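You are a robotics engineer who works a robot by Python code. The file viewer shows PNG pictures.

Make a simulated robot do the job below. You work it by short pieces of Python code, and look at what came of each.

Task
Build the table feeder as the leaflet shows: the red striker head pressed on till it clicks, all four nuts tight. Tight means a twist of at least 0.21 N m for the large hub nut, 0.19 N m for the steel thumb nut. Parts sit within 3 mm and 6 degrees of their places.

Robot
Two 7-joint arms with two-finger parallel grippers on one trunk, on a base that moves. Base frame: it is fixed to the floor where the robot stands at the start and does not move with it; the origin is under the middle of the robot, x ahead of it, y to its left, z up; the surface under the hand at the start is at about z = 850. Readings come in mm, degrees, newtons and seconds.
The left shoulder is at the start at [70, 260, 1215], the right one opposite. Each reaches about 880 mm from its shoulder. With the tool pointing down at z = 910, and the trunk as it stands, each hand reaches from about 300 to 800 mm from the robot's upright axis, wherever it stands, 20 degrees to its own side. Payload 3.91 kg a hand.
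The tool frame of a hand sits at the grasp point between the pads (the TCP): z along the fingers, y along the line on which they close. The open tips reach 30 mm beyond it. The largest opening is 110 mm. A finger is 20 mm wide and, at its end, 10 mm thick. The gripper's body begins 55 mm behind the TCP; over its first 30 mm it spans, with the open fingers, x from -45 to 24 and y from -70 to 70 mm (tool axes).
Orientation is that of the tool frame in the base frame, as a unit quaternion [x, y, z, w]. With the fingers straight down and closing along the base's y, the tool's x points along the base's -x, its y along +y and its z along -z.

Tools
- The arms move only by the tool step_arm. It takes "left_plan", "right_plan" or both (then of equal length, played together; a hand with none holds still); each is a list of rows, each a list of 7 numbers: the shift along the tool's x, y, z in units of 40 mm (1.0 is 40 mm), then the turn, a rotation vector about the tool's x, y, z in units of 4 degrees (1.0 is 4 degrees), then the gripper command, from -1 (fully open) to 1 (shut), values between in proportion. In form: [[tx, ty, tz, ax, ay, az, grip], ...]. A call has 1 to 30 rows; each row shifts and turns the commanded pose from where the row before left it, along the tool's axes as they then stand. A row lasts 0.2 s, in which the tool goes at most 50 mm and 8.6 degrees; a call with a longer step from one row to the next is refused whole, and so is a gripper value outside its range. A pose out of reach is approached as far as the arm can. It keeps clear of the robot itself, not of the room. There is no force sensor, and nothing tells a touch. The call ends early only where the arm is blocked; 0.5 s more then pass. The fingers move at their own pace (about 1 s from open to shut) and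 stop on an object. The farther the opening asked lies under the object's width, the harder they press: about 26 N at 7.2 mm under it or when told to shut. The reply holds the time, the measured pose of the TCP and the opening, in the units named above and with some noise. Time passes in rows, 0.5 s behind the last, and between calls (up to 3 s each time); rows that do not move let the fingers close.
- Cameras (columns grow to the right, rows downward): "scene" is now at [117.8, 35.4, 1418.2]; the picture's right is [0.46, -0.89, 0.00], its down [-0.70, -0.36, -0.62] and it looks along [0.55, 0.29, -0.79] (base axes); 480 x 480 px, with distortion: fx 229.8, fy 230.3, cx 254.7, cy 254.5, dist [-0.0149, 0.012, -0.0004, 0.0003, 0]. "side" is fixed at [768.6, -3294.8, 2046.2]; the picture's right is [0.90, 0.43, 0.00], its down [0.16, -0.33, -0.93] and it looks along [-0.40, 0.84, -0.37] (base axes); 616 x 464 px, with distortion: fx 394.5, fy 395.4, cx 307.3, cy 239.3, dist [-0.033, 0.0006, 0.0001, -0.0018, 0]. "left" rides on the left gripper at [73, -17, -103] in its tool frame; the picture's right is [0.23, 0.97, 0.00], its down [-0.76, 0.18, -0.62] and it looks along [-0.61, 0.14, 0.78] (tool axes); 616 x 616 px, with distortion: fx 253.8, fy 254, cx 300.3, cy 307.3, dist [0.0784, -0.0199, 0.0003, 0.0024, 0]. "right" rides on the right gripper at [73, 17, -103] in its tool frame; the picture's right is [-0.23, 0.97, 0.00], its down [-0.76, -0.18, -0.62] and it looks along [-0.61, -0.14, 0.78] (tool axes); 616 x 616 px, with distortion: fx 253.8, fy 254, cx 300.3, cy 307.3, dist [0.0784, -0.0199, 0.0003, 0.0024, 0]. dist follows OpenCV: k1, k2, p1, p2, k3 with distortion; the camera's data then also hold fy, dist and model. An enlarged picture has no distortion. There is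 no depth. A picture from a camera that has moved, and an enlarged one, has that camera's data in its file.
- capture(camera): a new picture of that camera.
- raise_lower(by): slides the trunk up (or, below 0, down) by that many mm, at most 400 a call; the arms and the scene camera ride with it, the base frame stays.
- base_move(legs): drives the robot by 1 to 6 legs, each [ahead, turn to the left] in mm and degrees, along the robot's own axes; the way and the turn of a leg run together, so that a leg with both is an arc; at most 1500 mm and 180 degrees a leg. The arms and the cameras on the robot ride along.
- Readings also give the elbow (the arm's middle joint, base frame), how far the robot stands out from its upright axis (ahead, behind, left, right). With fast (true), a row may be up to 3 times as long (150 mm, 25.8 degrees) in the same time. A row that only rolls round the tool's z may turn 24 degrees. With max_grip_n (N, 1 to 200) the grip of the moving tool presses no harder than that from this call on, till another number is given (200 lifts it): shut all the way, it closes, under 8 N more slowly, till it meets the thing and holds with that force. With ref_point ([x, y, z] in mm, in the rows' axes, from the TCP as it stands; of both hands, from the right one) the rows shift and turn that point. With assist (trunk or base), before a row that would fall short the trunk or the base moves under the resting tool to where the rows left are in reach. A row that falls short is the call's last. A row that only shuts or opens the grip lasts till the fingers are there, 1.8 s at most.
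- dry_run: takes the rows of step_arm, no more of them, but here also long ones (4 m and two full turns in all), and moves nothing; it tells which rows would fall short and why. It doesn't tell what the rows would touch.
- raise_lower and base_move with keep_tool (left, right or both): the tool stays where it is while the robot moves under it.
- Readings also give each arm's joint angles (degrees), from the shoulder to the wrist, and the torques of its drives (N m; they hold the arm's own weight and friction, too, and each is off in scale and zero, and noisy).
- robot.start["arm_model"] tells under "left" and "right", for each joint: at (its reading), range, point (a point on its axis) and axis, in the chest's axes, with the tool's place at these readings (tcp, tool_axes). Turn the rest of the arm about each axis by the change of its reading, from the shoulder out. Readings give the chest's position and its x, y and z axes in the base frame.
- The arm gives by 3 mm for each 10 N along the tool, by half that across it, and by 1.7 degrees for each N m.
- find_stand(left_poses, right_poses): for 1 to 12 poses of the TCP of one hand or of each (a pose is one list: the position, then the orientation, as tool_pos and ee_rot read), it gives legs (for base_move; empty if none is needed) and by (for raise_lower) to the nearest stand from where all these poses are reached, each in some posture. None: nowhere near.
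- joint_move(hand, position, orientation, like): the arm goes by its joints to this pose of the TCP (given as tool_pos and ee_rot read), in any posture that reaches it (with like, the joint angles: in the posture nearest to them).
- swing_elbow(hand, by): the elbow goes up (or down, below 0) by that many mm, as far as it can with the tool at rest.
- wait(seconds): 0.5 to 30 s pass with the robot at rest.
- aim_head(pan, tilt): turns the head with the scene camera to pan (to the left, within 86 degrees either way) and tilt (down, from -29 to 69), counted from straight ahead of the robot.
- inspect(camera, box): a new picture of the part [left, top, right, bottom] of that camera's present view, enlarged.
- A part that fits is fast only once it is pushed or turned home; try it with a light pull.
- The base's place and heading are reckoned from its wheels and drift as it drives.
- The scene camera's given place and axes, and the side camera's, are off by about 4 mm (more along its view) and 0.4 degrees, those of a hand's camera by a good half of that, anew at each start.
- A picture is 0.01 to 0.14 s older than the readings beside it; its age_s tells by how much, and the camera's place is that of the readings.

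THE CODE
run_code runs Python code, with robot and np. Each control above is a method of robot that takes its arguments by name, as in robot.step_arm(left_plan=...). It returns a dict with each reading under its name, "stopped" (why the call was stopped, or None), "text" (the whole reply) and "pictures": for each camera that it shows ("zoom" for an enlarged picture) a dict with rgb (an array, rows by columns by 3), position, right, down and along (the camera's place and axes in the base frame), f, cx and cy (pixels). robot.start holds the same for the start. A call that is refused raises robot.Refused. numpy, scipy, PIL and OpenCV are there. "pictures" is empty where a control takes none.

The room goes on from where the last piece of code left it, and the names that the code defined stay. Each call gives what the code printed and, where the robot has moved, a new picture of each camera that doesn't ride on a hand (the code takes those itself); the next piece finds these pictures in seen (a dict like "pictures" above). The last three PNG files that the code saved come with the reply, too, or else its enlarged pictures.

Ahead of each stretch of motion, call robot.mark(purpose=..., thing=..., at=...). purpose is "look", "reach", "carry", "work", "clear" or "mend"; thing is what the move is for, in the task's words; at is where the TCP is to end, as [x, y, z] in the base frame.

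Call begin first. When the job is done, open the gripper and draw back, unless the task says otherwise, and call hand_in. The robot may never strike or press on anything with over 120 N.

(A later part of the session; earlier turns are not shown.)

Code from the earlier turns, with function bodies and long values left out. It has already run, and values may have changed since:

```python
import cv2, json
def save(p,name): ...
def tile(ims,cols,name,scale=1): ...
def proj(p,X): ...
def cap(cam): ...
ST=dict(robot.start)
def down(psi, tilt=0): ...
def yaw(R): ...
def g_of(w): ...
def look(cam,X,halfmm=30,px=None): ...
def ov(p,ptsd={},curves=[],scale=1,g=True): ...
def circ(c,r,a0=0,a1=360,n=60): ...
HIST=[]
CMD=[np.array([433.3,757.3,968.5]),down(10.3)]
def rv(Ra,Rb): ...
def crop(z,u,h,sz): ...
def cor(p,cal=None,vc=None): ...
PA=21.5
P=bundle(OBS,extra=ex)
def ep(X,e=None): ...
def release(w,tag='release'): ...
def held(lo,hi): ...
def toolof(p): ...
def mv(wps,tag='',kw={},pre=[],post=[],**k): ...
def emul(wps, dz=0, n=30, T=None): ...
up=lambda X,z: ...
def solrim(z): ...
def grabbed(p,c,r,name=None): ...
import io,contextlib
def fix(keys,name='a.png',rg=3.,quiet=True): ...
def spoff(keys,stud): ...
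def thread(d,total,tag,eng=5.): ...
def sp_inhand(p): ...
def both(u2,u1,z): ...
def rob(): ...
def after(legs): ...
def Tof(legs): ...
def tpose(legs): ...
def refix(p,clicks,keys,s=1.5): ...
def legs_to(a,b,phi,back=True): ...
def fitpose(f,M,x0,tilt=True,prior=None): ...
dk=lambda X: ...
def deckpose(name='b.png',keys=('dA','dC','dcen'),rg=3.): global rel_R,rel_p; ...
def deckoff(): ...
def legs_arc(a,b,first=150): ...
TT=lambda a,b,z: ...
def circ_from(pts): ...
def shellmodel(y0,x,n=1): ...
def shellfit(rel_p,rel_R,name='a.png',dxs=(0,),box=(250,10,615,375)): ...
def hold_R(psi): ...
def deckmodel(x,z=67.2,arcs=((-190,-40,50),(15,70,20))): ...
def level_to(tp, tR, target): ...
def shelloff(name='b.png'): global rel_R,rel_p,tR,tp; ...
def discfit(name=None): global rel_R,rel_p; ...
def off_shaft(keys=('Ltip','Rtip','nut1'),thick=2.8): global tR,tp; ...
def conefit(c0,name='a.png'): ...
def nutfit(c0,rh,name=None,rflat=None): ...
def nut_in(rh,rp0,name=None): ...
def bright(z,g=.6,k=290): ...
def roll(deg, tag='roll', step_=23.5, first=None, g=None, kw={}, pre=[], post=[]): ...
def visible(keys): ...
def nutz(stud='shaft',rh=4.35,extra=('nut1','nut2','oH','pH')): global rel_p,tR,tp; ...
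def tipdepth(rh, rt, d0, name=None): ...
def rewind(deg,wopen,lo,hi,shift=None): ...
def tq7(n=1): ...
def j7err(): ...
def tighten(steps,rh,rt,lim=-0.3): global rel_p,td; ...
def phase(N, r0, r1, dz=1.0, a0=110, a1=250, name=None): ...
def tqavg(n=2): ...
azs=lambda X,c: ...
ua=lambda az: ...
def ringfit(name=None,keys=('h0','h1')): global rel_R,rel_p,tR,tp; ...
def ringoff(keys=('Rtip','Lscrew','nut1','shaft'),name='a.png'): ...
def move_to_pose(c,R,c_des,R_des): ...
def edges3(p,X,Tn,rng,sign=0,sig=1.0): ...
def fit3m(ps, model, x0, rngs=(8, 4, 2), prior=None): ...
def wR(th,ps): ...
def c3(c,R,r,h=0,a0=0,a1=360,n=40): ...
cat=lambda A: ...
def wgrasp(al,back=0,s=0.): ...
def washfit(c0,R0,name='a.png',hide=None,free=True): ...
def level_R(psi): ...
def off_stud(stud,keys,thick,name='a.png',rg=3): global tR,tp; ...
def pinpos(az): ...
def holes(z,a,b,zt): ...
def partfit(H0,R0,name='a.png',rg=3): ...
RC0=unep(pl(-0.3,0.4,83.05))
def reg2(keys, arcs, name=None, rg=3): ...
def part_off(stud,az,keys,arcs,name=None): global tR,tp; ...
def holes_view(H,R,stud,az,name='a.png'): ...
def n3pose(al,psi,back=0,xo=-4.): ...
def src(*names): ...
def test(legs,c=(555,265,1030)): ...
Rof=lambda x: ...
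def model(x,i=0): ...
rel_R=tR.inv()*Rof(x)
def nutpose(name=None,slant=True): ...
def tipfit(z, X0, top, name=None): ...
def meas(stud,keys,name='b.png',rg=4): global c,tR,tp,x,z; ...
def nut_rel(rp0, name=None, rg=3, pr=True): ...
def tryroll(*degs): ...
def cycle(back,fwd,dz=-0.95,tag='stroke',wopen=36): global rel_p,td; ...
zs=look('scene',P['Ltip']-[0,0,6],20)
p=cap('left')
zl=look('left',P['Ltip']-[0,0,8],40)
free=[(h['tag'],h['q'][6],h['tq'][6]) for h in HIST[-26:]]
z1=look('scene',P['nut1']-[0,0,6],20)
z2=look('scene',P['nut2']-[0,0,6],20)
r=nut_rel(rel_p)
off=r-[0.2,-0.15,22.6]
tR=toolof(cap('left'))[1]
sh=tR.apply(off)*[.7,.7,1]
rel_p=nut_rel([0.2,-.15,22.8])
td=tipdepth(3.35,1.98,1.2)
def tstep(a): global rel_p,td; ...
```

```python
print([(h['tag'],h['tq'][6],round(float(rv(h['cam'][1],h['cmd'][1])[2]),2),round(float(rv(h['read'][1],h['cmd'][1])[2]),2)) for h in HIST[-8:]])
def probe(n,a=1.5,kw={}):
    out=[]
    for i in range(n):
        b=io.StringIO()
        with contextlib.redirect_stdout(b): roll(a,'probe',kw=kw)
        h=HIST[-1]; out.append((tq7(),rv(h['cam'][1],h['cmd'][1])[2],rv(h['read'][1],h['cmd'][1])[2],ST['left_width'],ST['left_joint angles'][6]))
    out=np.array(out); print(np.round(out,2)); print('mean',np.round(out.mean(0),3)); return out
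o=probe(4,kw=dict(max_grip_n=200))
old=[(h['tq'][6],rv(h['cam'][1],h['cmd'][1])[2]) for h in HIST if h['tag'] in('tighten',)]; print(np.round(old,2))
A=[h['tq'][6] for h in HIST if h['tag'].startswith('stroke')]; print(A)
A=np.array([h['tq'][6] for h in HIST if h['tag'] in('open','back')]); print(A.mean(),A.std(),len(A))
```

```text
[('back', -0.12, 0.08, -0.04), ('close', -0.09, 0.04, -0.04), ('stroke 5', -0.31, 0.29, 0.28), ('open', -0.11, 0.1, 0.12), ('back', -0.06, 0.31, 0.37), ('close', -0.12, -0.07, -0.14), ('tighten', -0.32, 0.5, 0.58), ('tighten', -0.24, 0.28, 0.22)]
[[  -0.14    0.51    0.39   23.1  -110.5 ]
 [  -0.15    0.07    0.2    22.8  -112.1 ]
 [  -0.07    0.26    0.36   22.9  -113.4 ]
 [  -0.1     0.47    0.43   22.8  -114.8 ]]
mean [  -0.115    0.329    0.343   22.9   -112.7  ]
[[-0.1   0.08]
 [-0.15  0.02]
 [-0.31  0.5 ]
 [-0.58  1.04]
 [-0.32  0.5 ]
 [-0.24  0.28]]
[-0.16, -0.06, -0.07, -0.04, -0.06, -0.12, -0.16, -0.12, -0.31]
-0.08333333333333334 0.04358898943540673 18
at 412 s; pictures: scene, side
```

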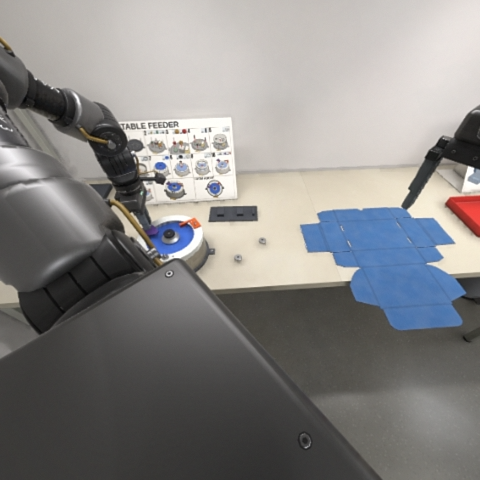

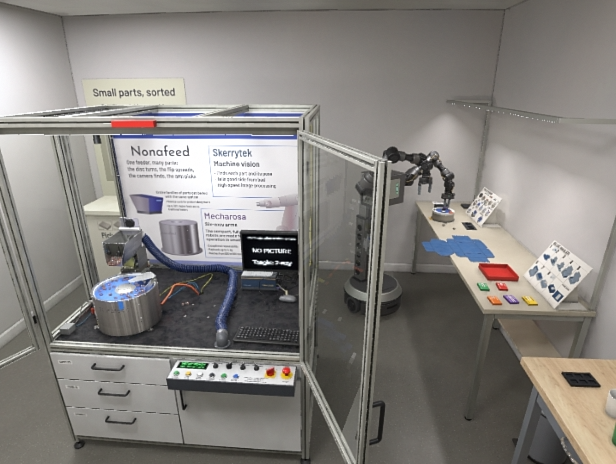

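```python
wmin=99
for i in range(9):
    tstep(4 if ST['left_width']>22.3 and wmin>22.3 else 2.5); h=HIST[-1]; print('    lag',np.round(rv(h['cam'][1],h['cmd'][1])[2],2))
    wmin=min(wmin,ST['left_width'])
    if tq7()<-.42 or ST['left_width']>wmin+.45: break
```

```text
turn 4 j7 -119.0 tq7 -0.1 depth 1.21 w 22.2 in tool [-0.84 -0.23 22.54] phase (24, -2.5, 0.037)
    lag -0.08
turn 2.5 j7 -121.4 tq7 -0.09 depth 1.21 w 22.1 in tool [-0.5  -0.3  22.39] phase (24, -6.11, 0.048)
    lag 0.04
turn 2.5 j7 -123.5 tq7 -0.3 depth 1.20 w 22.1 in tool [-0.41 -0.27 22.61] phase (24, -6.82, 0.075)
    lag 0.4
turn 2.5 j7 -125.5 tq7 -0.41 depth 1.22 w 22.1 in tool [-0.26 -0.28 22.46] phase (24, 7.25, 0.078)
    lag 0.83
turn 2.5 j7 -127.7 tq7 -0.57 depth 1.21 w 21.8 in tool [-0.43 -0.28 22.56] phase (24, 6.29, 0.06)
    lag 0.84
at 415 s; pictures: scene, side, 2705_zoom.png, 2708_zoom.png, 2711_zoom.png
```

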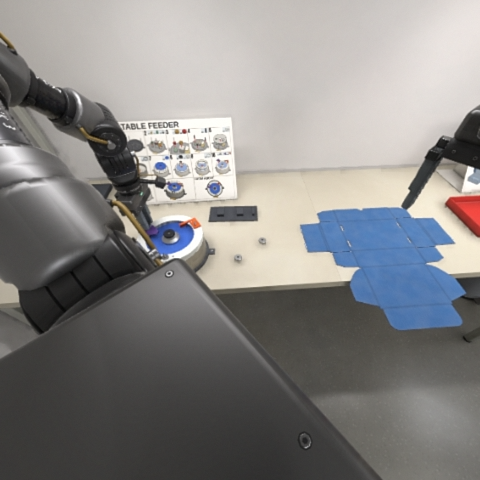

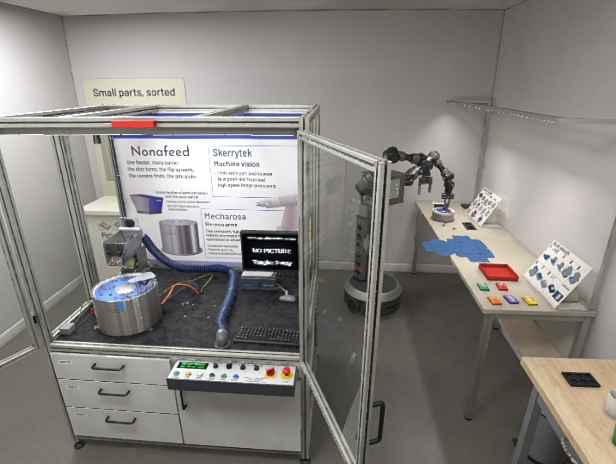

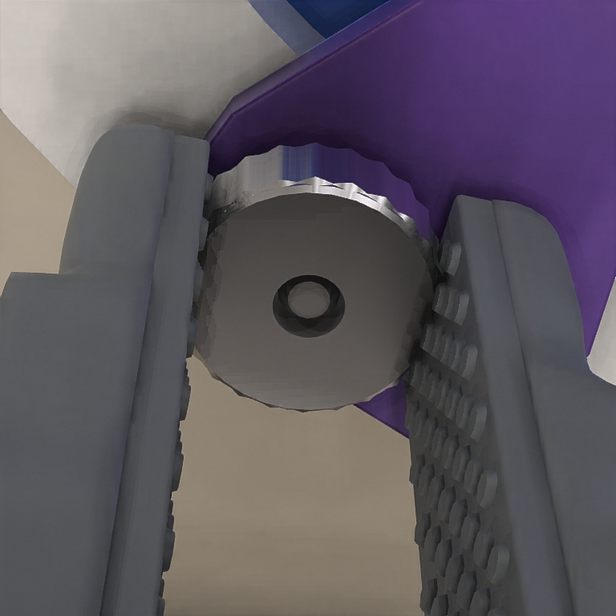

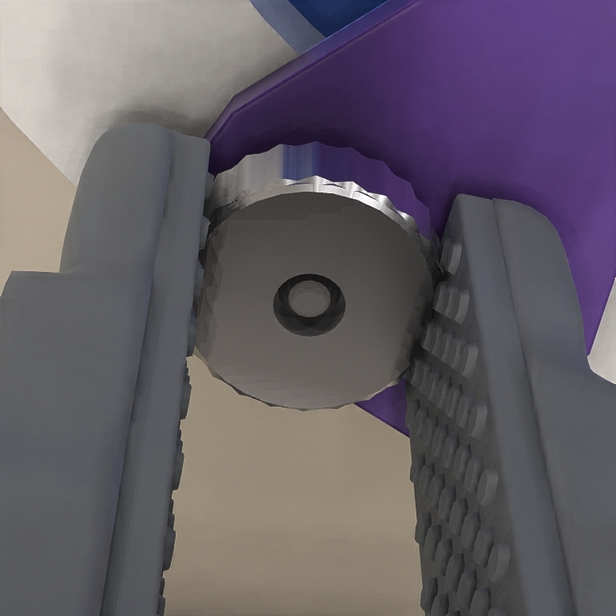

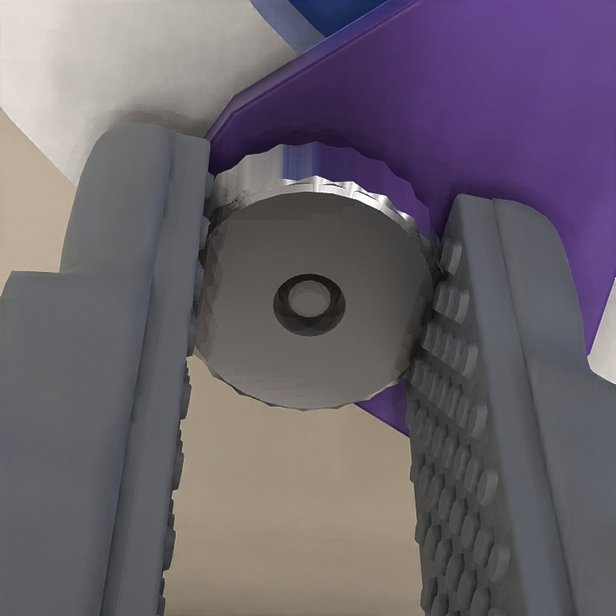

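```python
n2=P['nut2'].copy(); R2=down(PA+8); print(yaw(CMD[1]))
dl=np.array([-2.,1.5,1.5])
hov=n2+[0,0,23+28]-dl
ya=yaw(CMD[1]); yb=PA+8
wps=[(up(CMD[0],1018),down(ya+8),g_of(42)),(up(P['Rtip'],1012),down(ya+(yb-ya)*.5)),(up(hov,975),down(yb-8)),(hov,R2)]
print(emul([w[:2] for w in wps]+[(hov-[0,0,30],R2)]))
robot.mark(purpose='clear',thing='steel thumb nut',at=[float(v) for v in up(CMD[0],1018)])
release(40,'open')
robot.mark(purpose='reach',thing='steel thumb nut',at=[float(v) for v in n2+[0,0,23]])
p=mv(wps,'hover nut2',blend=35)
tp,tR=toolof(p); r=nut_rel(tR.inv().apply(n2-tp),'b.png',rg=5); print(tp+tR.apply(r),n2)
save(ov(p,{k:P[k] for k in ('Ftip','Ltip','Rtip','shaft','nut1','nut2','Lscrew','Rscrew')},[],1.3,False),'a.png')
```

```text
-76.01875023529958
ok
open t 415.7 cmd [398.8 527.1 974.1] -76.0 | read-cmd [-2.3  1.5  1.1] [-0.21 -0.27  0.08] | cam-cmd [-2.4  1.1  2. ] [-0.25 -0.22  0.07] | w 39.8 
    q [9.0, 121.1, -58.7, 107.0, -36.6, 17.4, -128.4] tq [4.21, 21.19, 3.71, -2.23, 0.05, 0.1, -0.14] chest z 1233.5
hover nut2 t 419.4 cmd [519.4 182.1 912.8] 29.2 | read-cmd [-3.4  3.5  1.2] [ 0.06 -0.22  0.23] | cam-cmd [-3.   2.2  0.6] [ 0.01 -0.19  0.17] | w 41.8 
    q [-61.9, 134.3, 24.4, 100.4, -43.3, 11.6, 18.6] tq [18.53, 5.78, 4.95, -1.8, -0.17, 0.05, -0.13] chest z 1233.7
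nut in tool [-0.74  1.11 50.28] (0.24, 105) by hole [-0.22  0.98 49.2 ]
[516.464 183.019 863.135] [517.376 183.608 863.266]
at 419 s; pictures: scene, side, b.png, a.png
```

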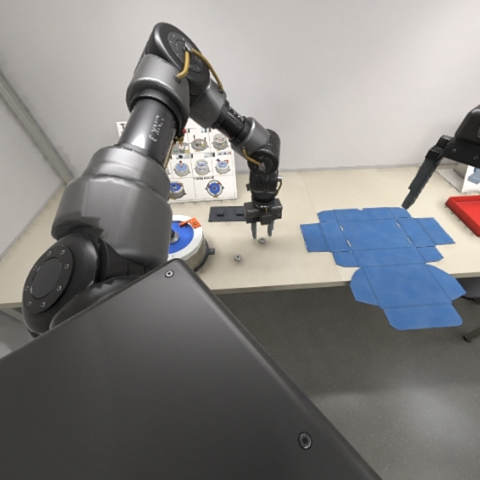

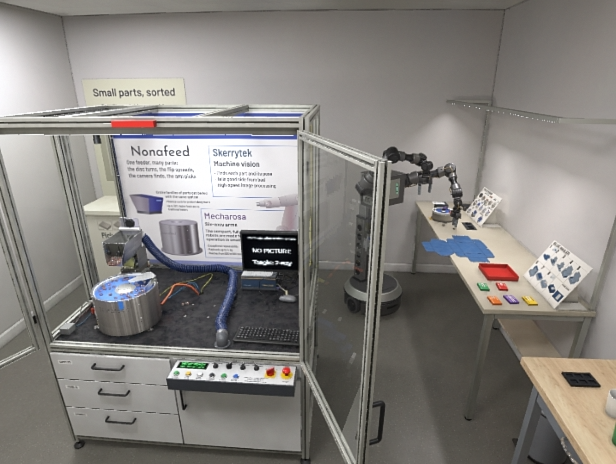

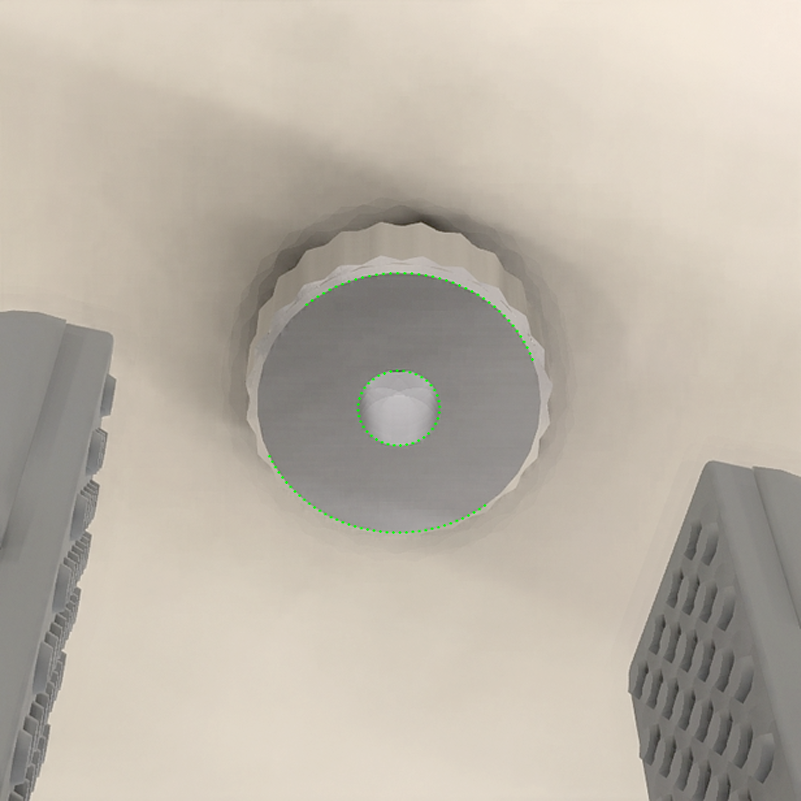

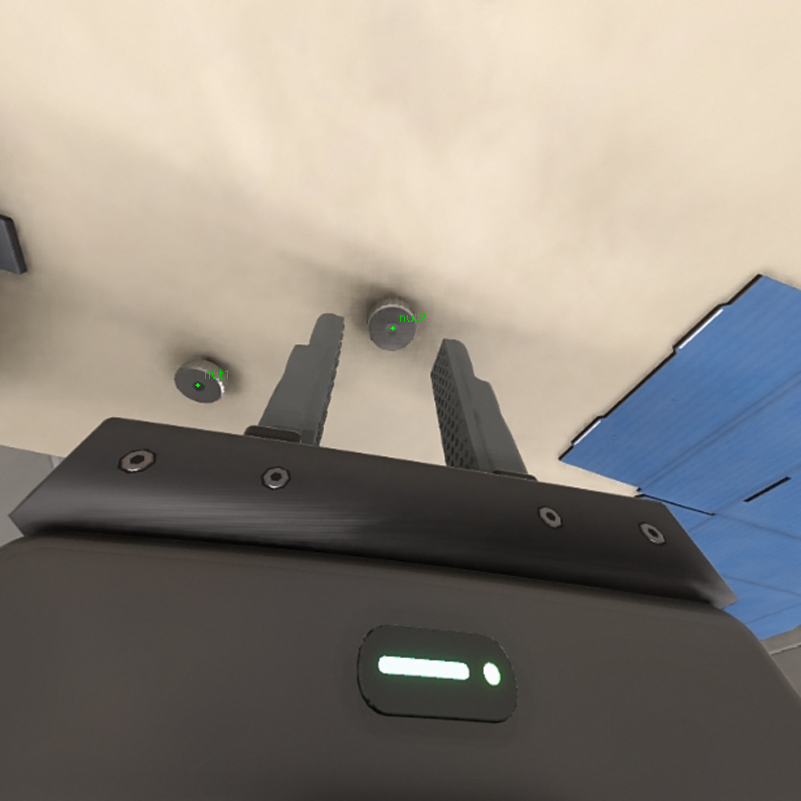

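```python
def take(r,nm):
    global rel_p,rel_R,tp,tR
    tp,tR=toolof(cap('left')); d=tR.apply(r-[0.1,-0.15,23.0]); tgt=CMD[0]+d*[.85,.85,1]
    robot.mark(purpose='reach',thing='steel thumb nut',at=[float(v) for v in tgt])
    mv([(tgt,None,g_of(35))],'at '+nm,v=16)
    r=nut_rel([0.1,-.15,23.],'a.png'); tp,tR=toolof(cap('left')); off=r-[0.1,-0.15,23.0]
    if abs(off[0])>1.0 or abs(off[2])>1.5: mv([(CMD[0]+tR.apply(off)*.8,None)],'centre',post=[1.0])
    else: mv([],'close',post=[1.0])
    held(21,27); rel_p=nut_rel([r[0],-.15,r[2]],'b.png'); tp,tR=toolof(cap('left')); rel_R=tR.inv()
take(r,'nut2')
```

```text
at nut2 t 420.5 cmd [519.4 180.8 885.5] 29.2 | read-cmd [-2.1  2.3  3.1] [-0.19 -0.17  0.09] | cam-cmd [-2.1  1.1  1.5] [-0.17 -0.1   0.24] | w 34.8 
    q [-66.1, 134.9, 24.9, 98.5, -40.7, 10.2, 18.6] tq [20.08, 4.52, 4.65, -1.15, -0.07, -0.04, -0.12] chest z 1233.7
nut in tool [-0.23 -0.71 23.93] (0.25, 115) by hole [ 0.37 -0.84 22.9 ]
close t 421.1 cmd [519.4 180.8 885.5] 29.2 | read-cmd [-1.9  2.5  2.7] [-0.3  -0.2   0.09] | cam-cmd [-1.9  1.4  1.1] [-0.2  -0.09  0.24] | w 23.3 
    q [-66.1, 134.9, 24.9, 98.4, -40.7, 10.2, 18.5] tq [18.96, 5.21, 4.84, -1.1, -0.12, -0.03, -0.06] chest z 1233.7
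nut in tool [-0.51 -0.17 23.51] (0.25, 115) by hole [ 0.19 -0.34 22.32]
at 421 s; pictures: scene, side, a.png, b.png
```

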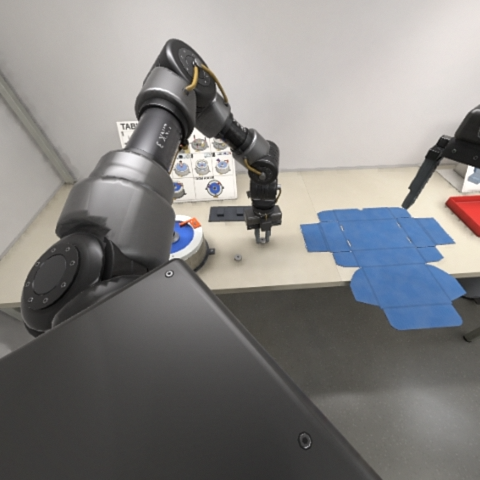

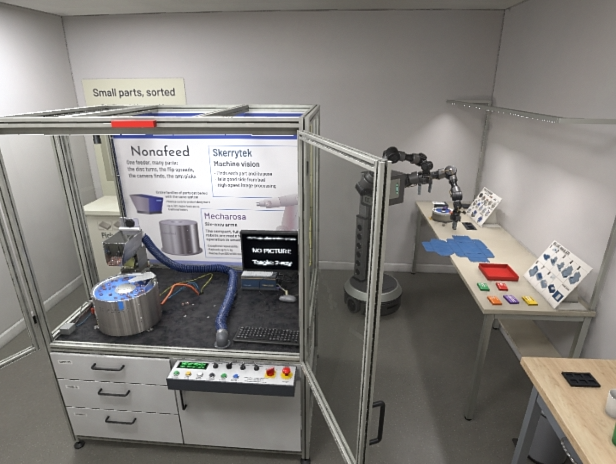

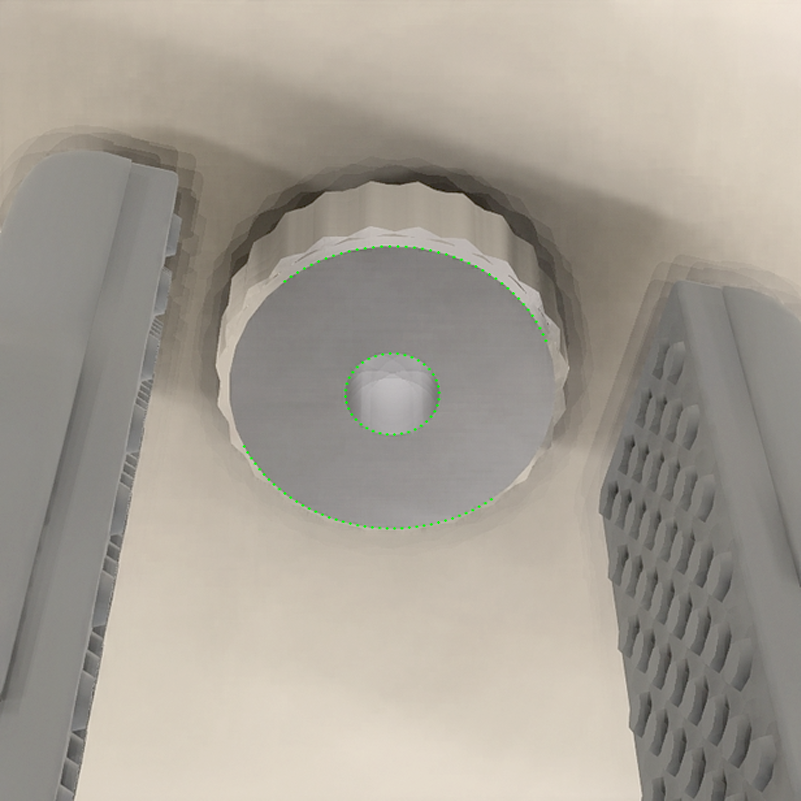

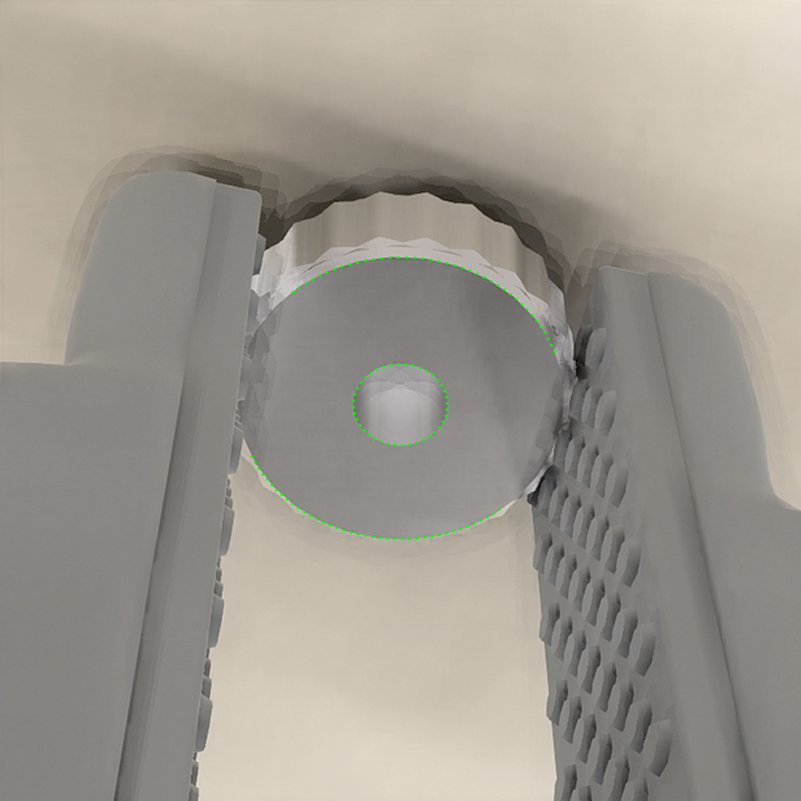

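```python
TH_N=14.
R_=level_R(PA+8); dl=np.array([-2.,1.5,1.3])
tgt=P['Rtip']+[0,0,TH_N+6]-R_.apply(rel_p)-dl
wps=[(up(CMD[0],965),None),(up(tgt,1030)*.85+up(CMD[0],1030)*.15,R_),(tgt+[0,0,22],R_),(tgt,R_)]
robot.mark(purpose='carry',thing='steel thumb nut',at=[float(v) for v in tgt-[0,0,14]])
p=mv(wps,'hover R',blend=40)
save(ov(p,{k:P[k] for k in ('Ftip','Ltip','Rtip','shaft','nut1','Lscrew','Rscrew')},[],1.3,False),'b.png')
rel_p=nut_rel(rel_p,'c.png'); print(visible(['Ftip','Ltip','shaft','nut1','Rscrew']))
```

```text
hover R t 423.5 cmd [453.5 389.5 992.9] 29.2 | read-cmd [-1.5  2.5  1.5] [-0.02  0.03  0.09] | cam-cmd [-3.3  1.8  3. ] [0.06 0.16 0.25] | w 23.4 
    q [-2.1, 106.9, -13.6, 110.9, -69.2, 10.4, -8.6] tq [8.05, 18.88, 6.67, -1.02, -0.04, -0.08, -0.1] chest z 1235.0
nut in tool [-0.36 -0.19 23.29] (0.22, 85) by hole [ 0.13 -0.3  22.47]
['shaft']
at 424 s; pictures: scene, side, b.png, c.png
```

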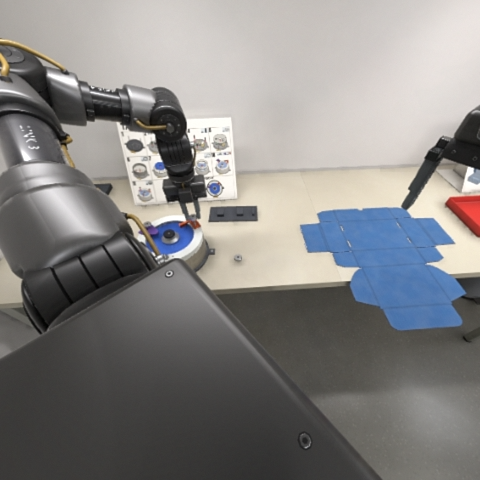

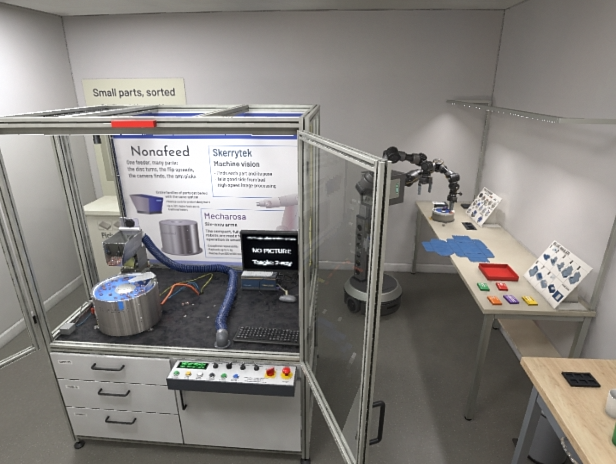

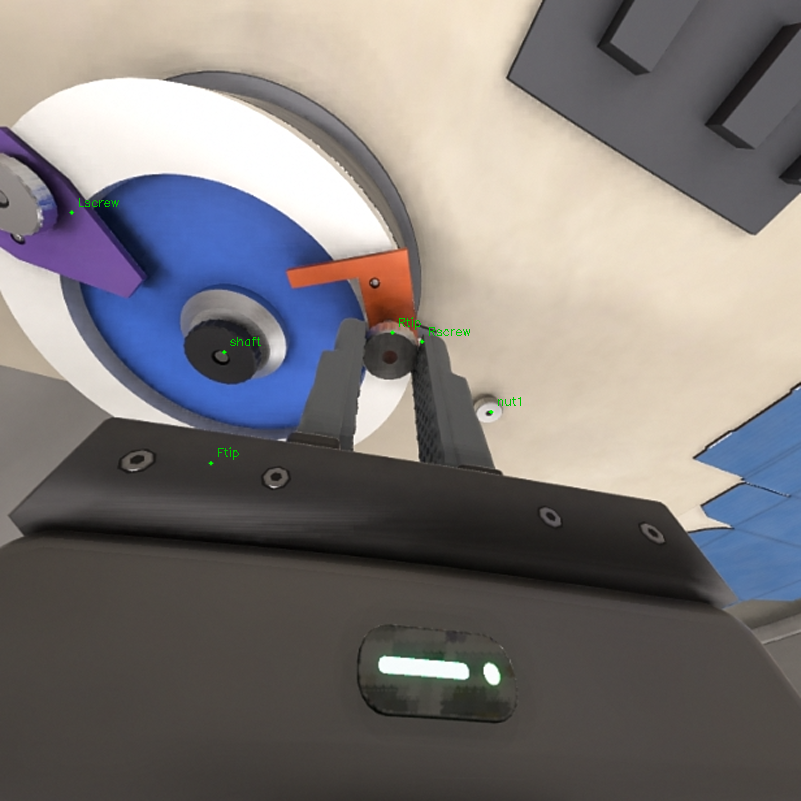

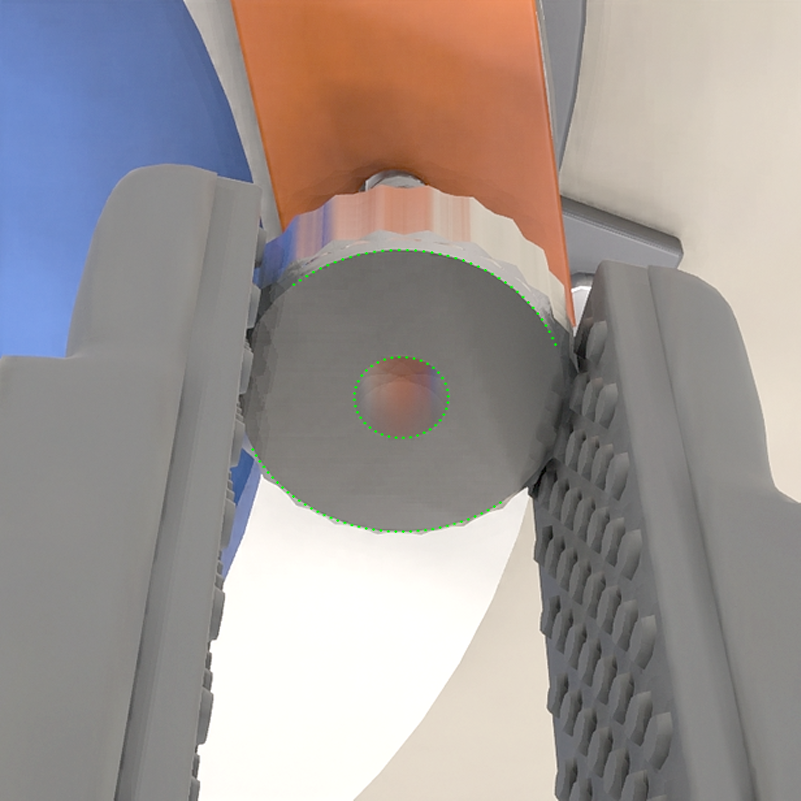

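```python
arcsR=[(RC0,74,-15,40),(RC0,100,-15,40),(RC0,74,95,160)]
def offR(stud,keys,arcs,name='a.png'):
    global tp,tR,rel_p
    tp,tR=reg2(keys,arcs,name=name,rg=4); rel_p=nut_rel(rel_p,pr=False); top=tp+tR.apply(rel_p)
    b=top-(tR*rel_R).apply([0,0,TH_N]); d=P[stud]-b
    print('rel',np.round(rel_p,2),'tip - nut bottom',np.round(d,2),'tilt',np.round(np.degrees((tR*rel_R).apply([0,0,1.]))[:2],2),'true-cmd',np.round(tp-CMD[0],2)); return d
d=offR('Rtip',['shaft','nut1'],arcsR)
p=cap('left'); z=look('left',P['Rtip'],26)
tile([ov(p,{},[circ(ep(RC0),74,n=120)[0],circ(ep(RC0),100,n=160)[0]],1,False),ov(z,{},[circ(P['Rtip']-[0,0,12.9],3.43)[0],circ(P['Rtip'],1.98)[0]],1,False)],2,'b.png')
```

```text
view [-0.03 -0.1  -0.25  2.63  0.53 -0.22] pts [3.6 0.5] arc 0.38 89
rel [-0.41 -0.18 23.36] tip - nut bottom [-1.44 -0.92 -7.65] tilt [ 0.06 -0.03] true-cmd [-0.61  2.34  2.79]
at 424 s; pictures: a.png, b.png
```

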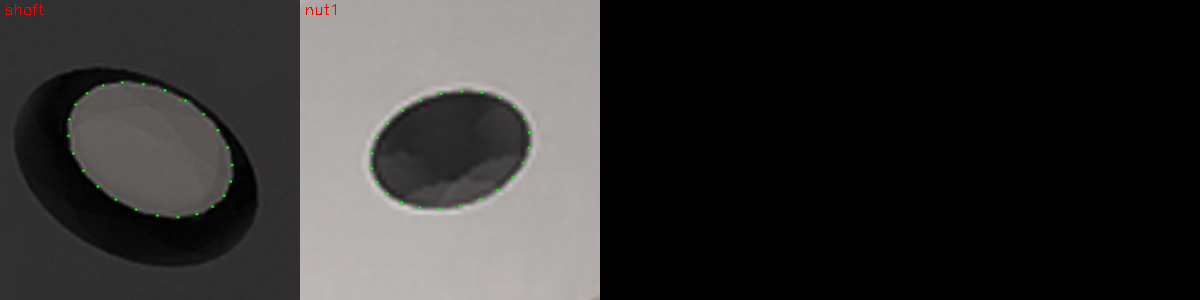

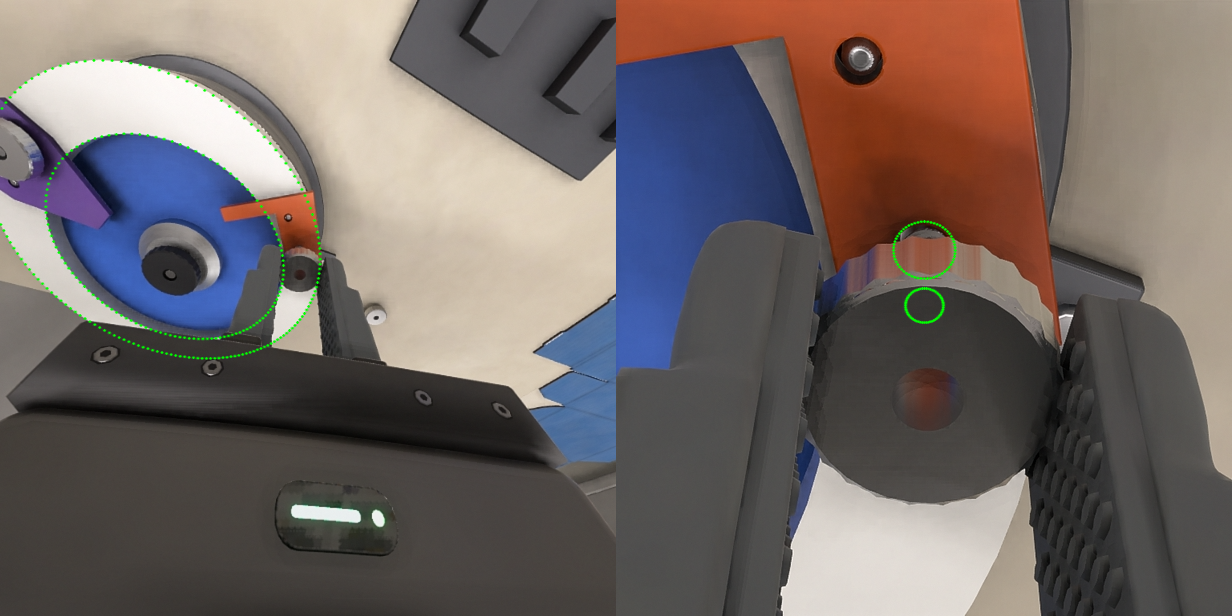

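```python
p=mv([(CMD[0]+[d[0]*.7,d[1]*.7,-5.5],None)],'align',v=10)
d=offR('Rtip',['shaft','nut1'],arcsR)
z=look('left',P['Rtip'],26); save(ov(z,{},[circ(P['Rtip']-[0,0,12.9],3.43)[0],circ(P['Rtip'],1.98)[0]],1.3,False),'b.png')
tp0,tR0=fix(['shaft','nut1'],name=None)[1]; print('points only',np.round(P['Rtip']-(tp0+tR0.apply(rel_p)-[0,0,TH_N]),2))
```

```text
align t 424.1 cmd [452.4 388.8 987.4] 29.2 | read-cmd [-0.9  2.5  0.8] [ 0.   -0.08  0.09] | cam-cmd [-1.4  2.   2.4] [-0.02 -0.08  0.32] | w 23.4 
    q [-2.7, 106.3, -13.4, 111.0, -68.9, 9.6, -8.4] tq [8.51, 19.06, 6.68, -0.66, -0.06, -0.07, -0.06] chest z 1235.0
view [ 0.04  0.02 -0.28  0.85  0.34  0.04] pts [4.2 0.3] arc 0.28 88
rel [-0.48 -0.15 23.47] tip - nut bottom [-0.57 -0.16 -1.73] tilt [-0.06 -0.02] true-cmd [-0.5   2.3   2.49]
view [-0.05  0.01 -0.16  0.35  0.18 -0.74] res [0.3 0.5]
points only [-0.05  0.04 -0.94]
at 424 s; pictures: scene, side, a.png, b.png
```

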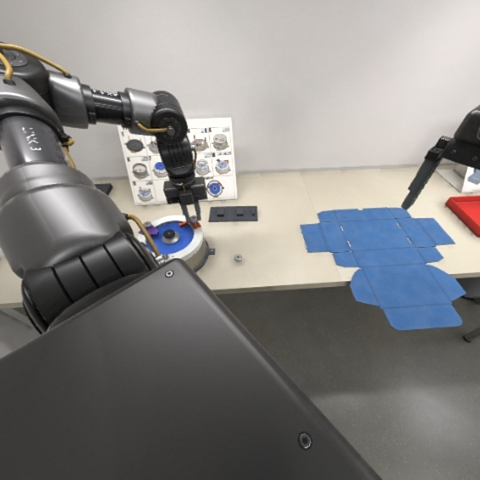

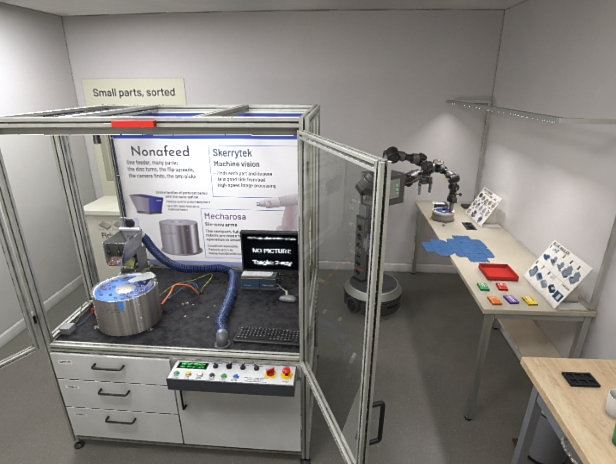

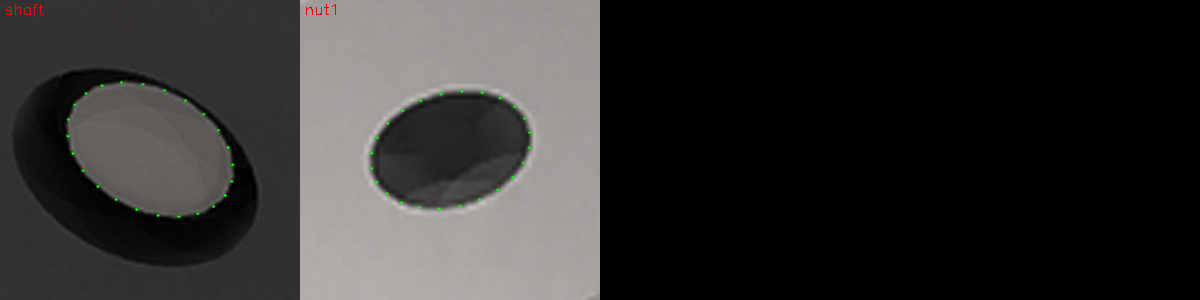

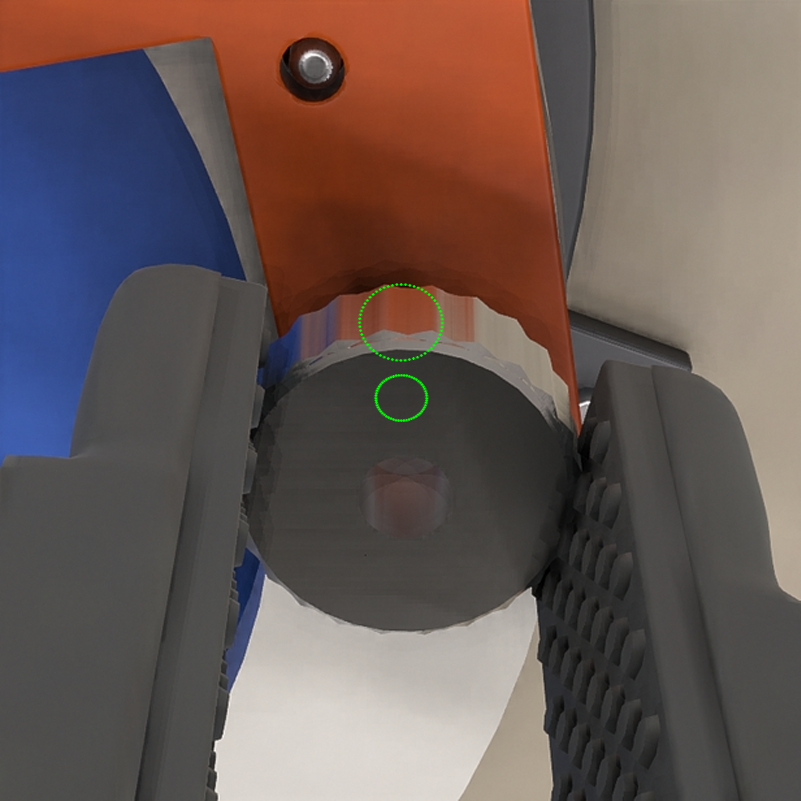

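```python
p=mv([(CMD[0]+[-0.25,-0.05,-6.0],None)],'insert',v=3,ease=False)
d=offR('Rtip',['shaft','nut1'],arcsR)
```

```text
insert t 425.1 cmd [452.2 388.8 981.4] 29.2 | read-cmd [-1.5  2.5  1.4] [-0.11 -0.11  0.23] | cam-cmd [-3.1  2.3  3.1] [-0.03 -0.06  0.29] | w 23.4 
    q [-3.3, 105.6, -13.4, 111.0, -68.6, 8.8, -8.3] tq [7.4, 19.09, 6.98, -0.43, -0.05, 0.09, -0.04] chest z 1235.0
view [ 0.03  0.01 -0.24  2.04 -0.37 -0.68] pts [4.5 0.3] arc 0.38 86
rel [-0.46 -0.14 23.45] tip - nut bottom [0.17 0.26 4.35] tilt [-0.06  0.  ] true-cmd [-1.01  1.94  2.39]
at 425 s; pictures: scene, side, a.png
```

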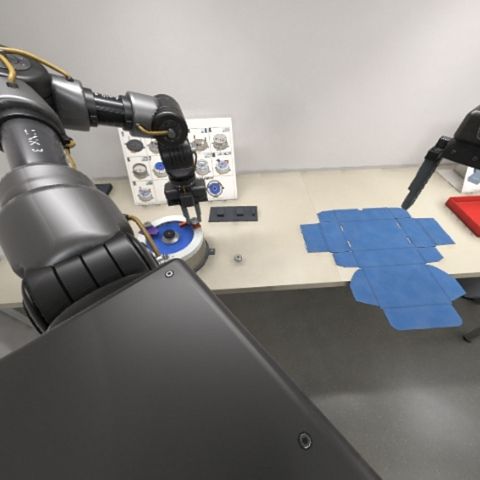

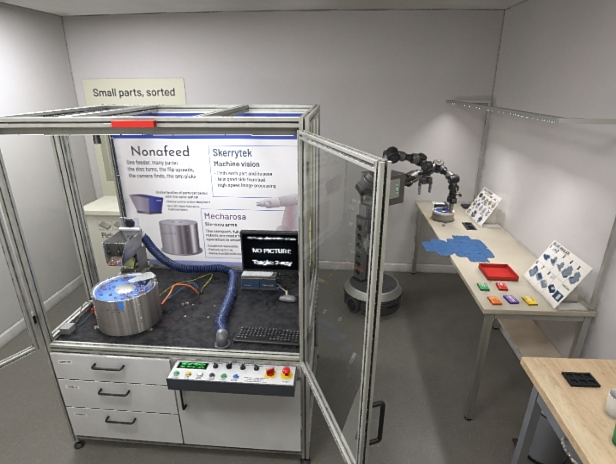

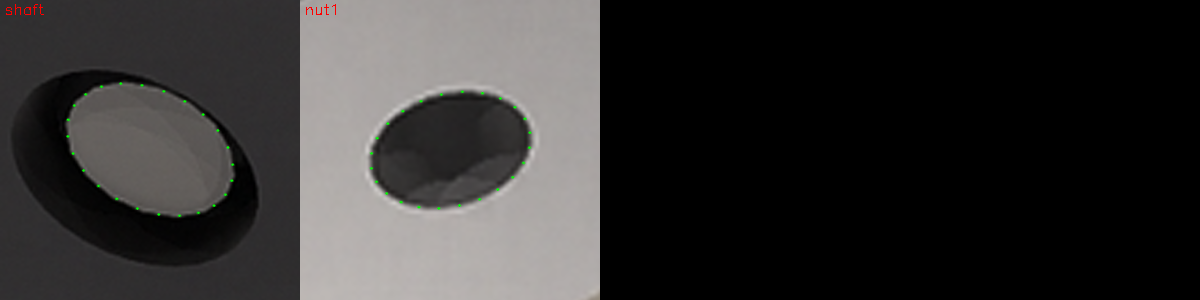

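```python
robot.mark(purpose='work',thing='steel thumb nut',at=[float(v) for v in P['Rtip']+[0,0,24.5]])
p=mv([(CMD[0]+[0.05,0.1,-4.6],None)],'to thread',v=3,ease=False)
rel_p=nut_rel(rel_p); td=tipdepth(3.35,1.98,5.3,'b.png')
print([(a,tryroll(a)[:30]) for a in (150,160,170,180)])
roll(158,'stroke 1',first=np.array([0,0,-1.0]))
rel_p=nut_rel(rel_p); td=tipdepth(3.35,1.98,4.85,'a.png'); print(tq7())
```

```text
to thread t 425.7 cmd [452.2 388.9 976.8] 29.2 | read-cmd [-2.6  1.9  3.4] [ 0.   -0.08  0.23] | cam-cmd [-2.4  2.1  2.9] [ 0.07 -0.11  0.18] | w 23.4 
    q [-3.4, 105.3, -13.6, 111.0, -68.4, 8.2, -8.3] tq [7.61, 17.74, 6.24, 0.27, -0.17, 0.51, -0.2] chest z 1235.0
nut in tool [-0.26 -0.12 23.73] (0.23, 85) by hole [ 0.12 -0.2  23.08]
tip depth [4.52] (0.47, 19)
[(150, 'every row is in reach'), (160, 'every row is in reach'), (170, 'every row is in reach'), (180, 'every row is in reach')]
stroke 1 t 427.8 cmd [452.2 388.9 975.8] -128.8 | read-cmd [-1.5  1.2  2.6] [-0.11 -0.06  0.24] | cam-cmd [-3.1  1.2  4. ] [-0.07 -0.11  0.15] | w 23.4 
    q [-12.1, 115.9, -19.6, 112.2, -50.5, 12.1, -162.8] tq [7.46, 16.97, 4.52, -0.78, 0.23, -0.2, -0.14] chest z 1234.6
nut in tool [ 0.38 -0.29 22.36] (0.3, 78) by hole [ 0.25 -0.26 22.77]
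tip depth [4.92] (0.4, 28)
-0.14
at 428 s; pictures: scene, side, b.png, a.png
```

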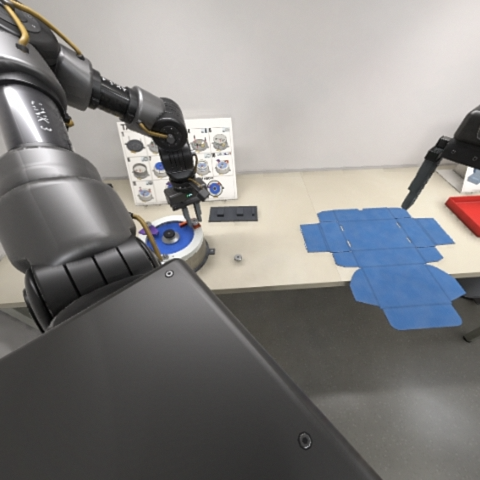

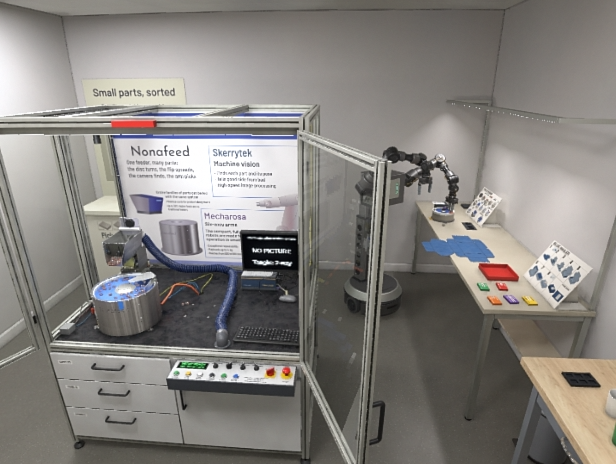

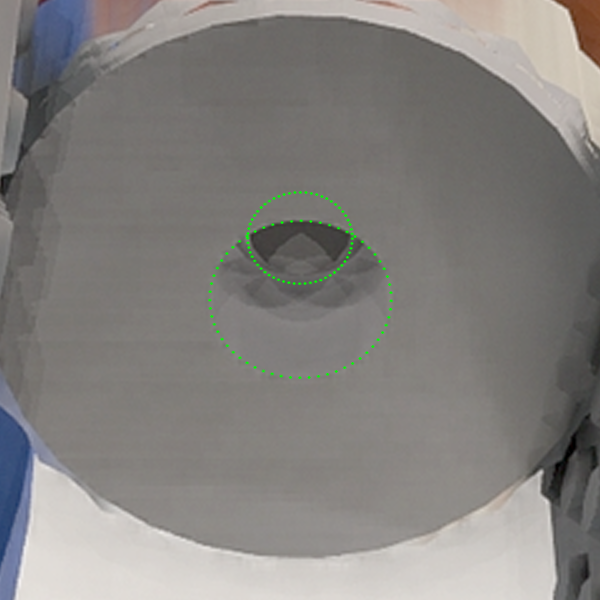

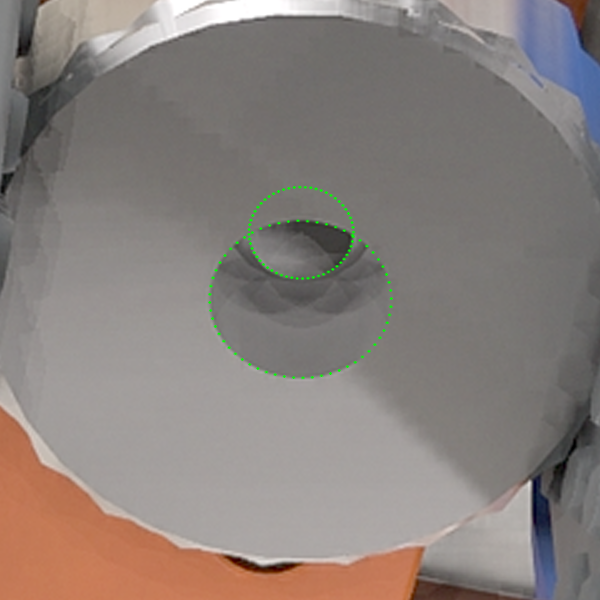

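```python
for d_ in ((-330,),(-335,),(-340,),(-345,),(-332,345),(-335,350)): print(d_,tryroll(*d_)[:60])
cycle(334,343,dz=0,tag='stroke 2')
```

```text
(-330,) every row is in reach
(-335,) every row is in reach
(-340,) every row is in reach
(-345,) left hand would fall short: row 15 (row 15: joint 5, 7 at it
(-332, 345) every row is in reach
(-335, 350) every row is in reach
open t 428.4 cmd [452.2 388.9 975.8] -128.8 | read-cmd [-0.4  0.7  0.6] [-0.22 -0.11  0.13] | cam-cmd [-1.8  2.7  1.1] [-0.05  0.02  0.14] | w 35.8 
    q [-12.3, 115.8, -19.6, 112.2, -50.4, 11.9, -162.9] tq [8.83, 17.54, 5.43, -1.15, -0.03, -0.07, -0.06] chest z 1233.8
back t 431.9 cmd [452.2 388.9 975.8] -154.8 | read-cmd [-2.1  1.7  0.7] [ 0.11 -0.05 -0.02] | cam-cmd [-3.2  1.6  1.9] [ 0.09 -0.19 -0.09] | w 35.8 
    q [-3.0, 104.3, -13.0, 110.9, -69.7, 7.6, 167.1] tq [8.01, 19.04, 6.66, -0.99, -0.17, 0.02, -0.05] chest z 1235.3
nut in tool [ 0.86 -0.88 21.43] (0.45, 96) by hole [ 0.67 -0.83 21.9 ]
close t 432.7 cmd [452.2 388.9 975.8] -154.8 | read-cmd [-1.8  1.9  0.5] [ 0.14 -0.16  0.09] | cam-cmd [-2.8  1.7  1.7] [ 0.1  -0.18  0.01] | w 22.5 
    q [-3.3, 104.3, -12.7, 110.7, -69.8, 7.6, 167.1] tq [8.42, 19.39, 7.16, -0.03, 0.11, 0.09, -0.12] chest z 1235.3
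nut in tool [ 1.29 -0.28 21.16] (0.33, 91) by hole [ 1.09 -0.22 21.69]
stroke 2 t 436.4 cmd [452.2 388.9 975.8] -137.8 | read-cmd [-1.9  3.9 -0.1] [-0.12 -0.03 -0.26] | cam-cmd [-3.2  2.6  0.4] [-0.1   0.07 -0.27] | w 22.6 
    q [-22.7, 129.3, -28.9, 113.4, -26.7, 15.3, -166.6] tq [10.75, 16.66, 4.61, -0.88, 0.55, 0.39, -0.1] chest z 1232.9
nut in tool [ 1.26 -0.31 21.03] (0.28, 70) by hole [ 0.92 -0.21 21.83]
tip depth [4.03] (0.21, 26)
tq7 -0.1
at 436 s; pictures: scene, side, a.png
```

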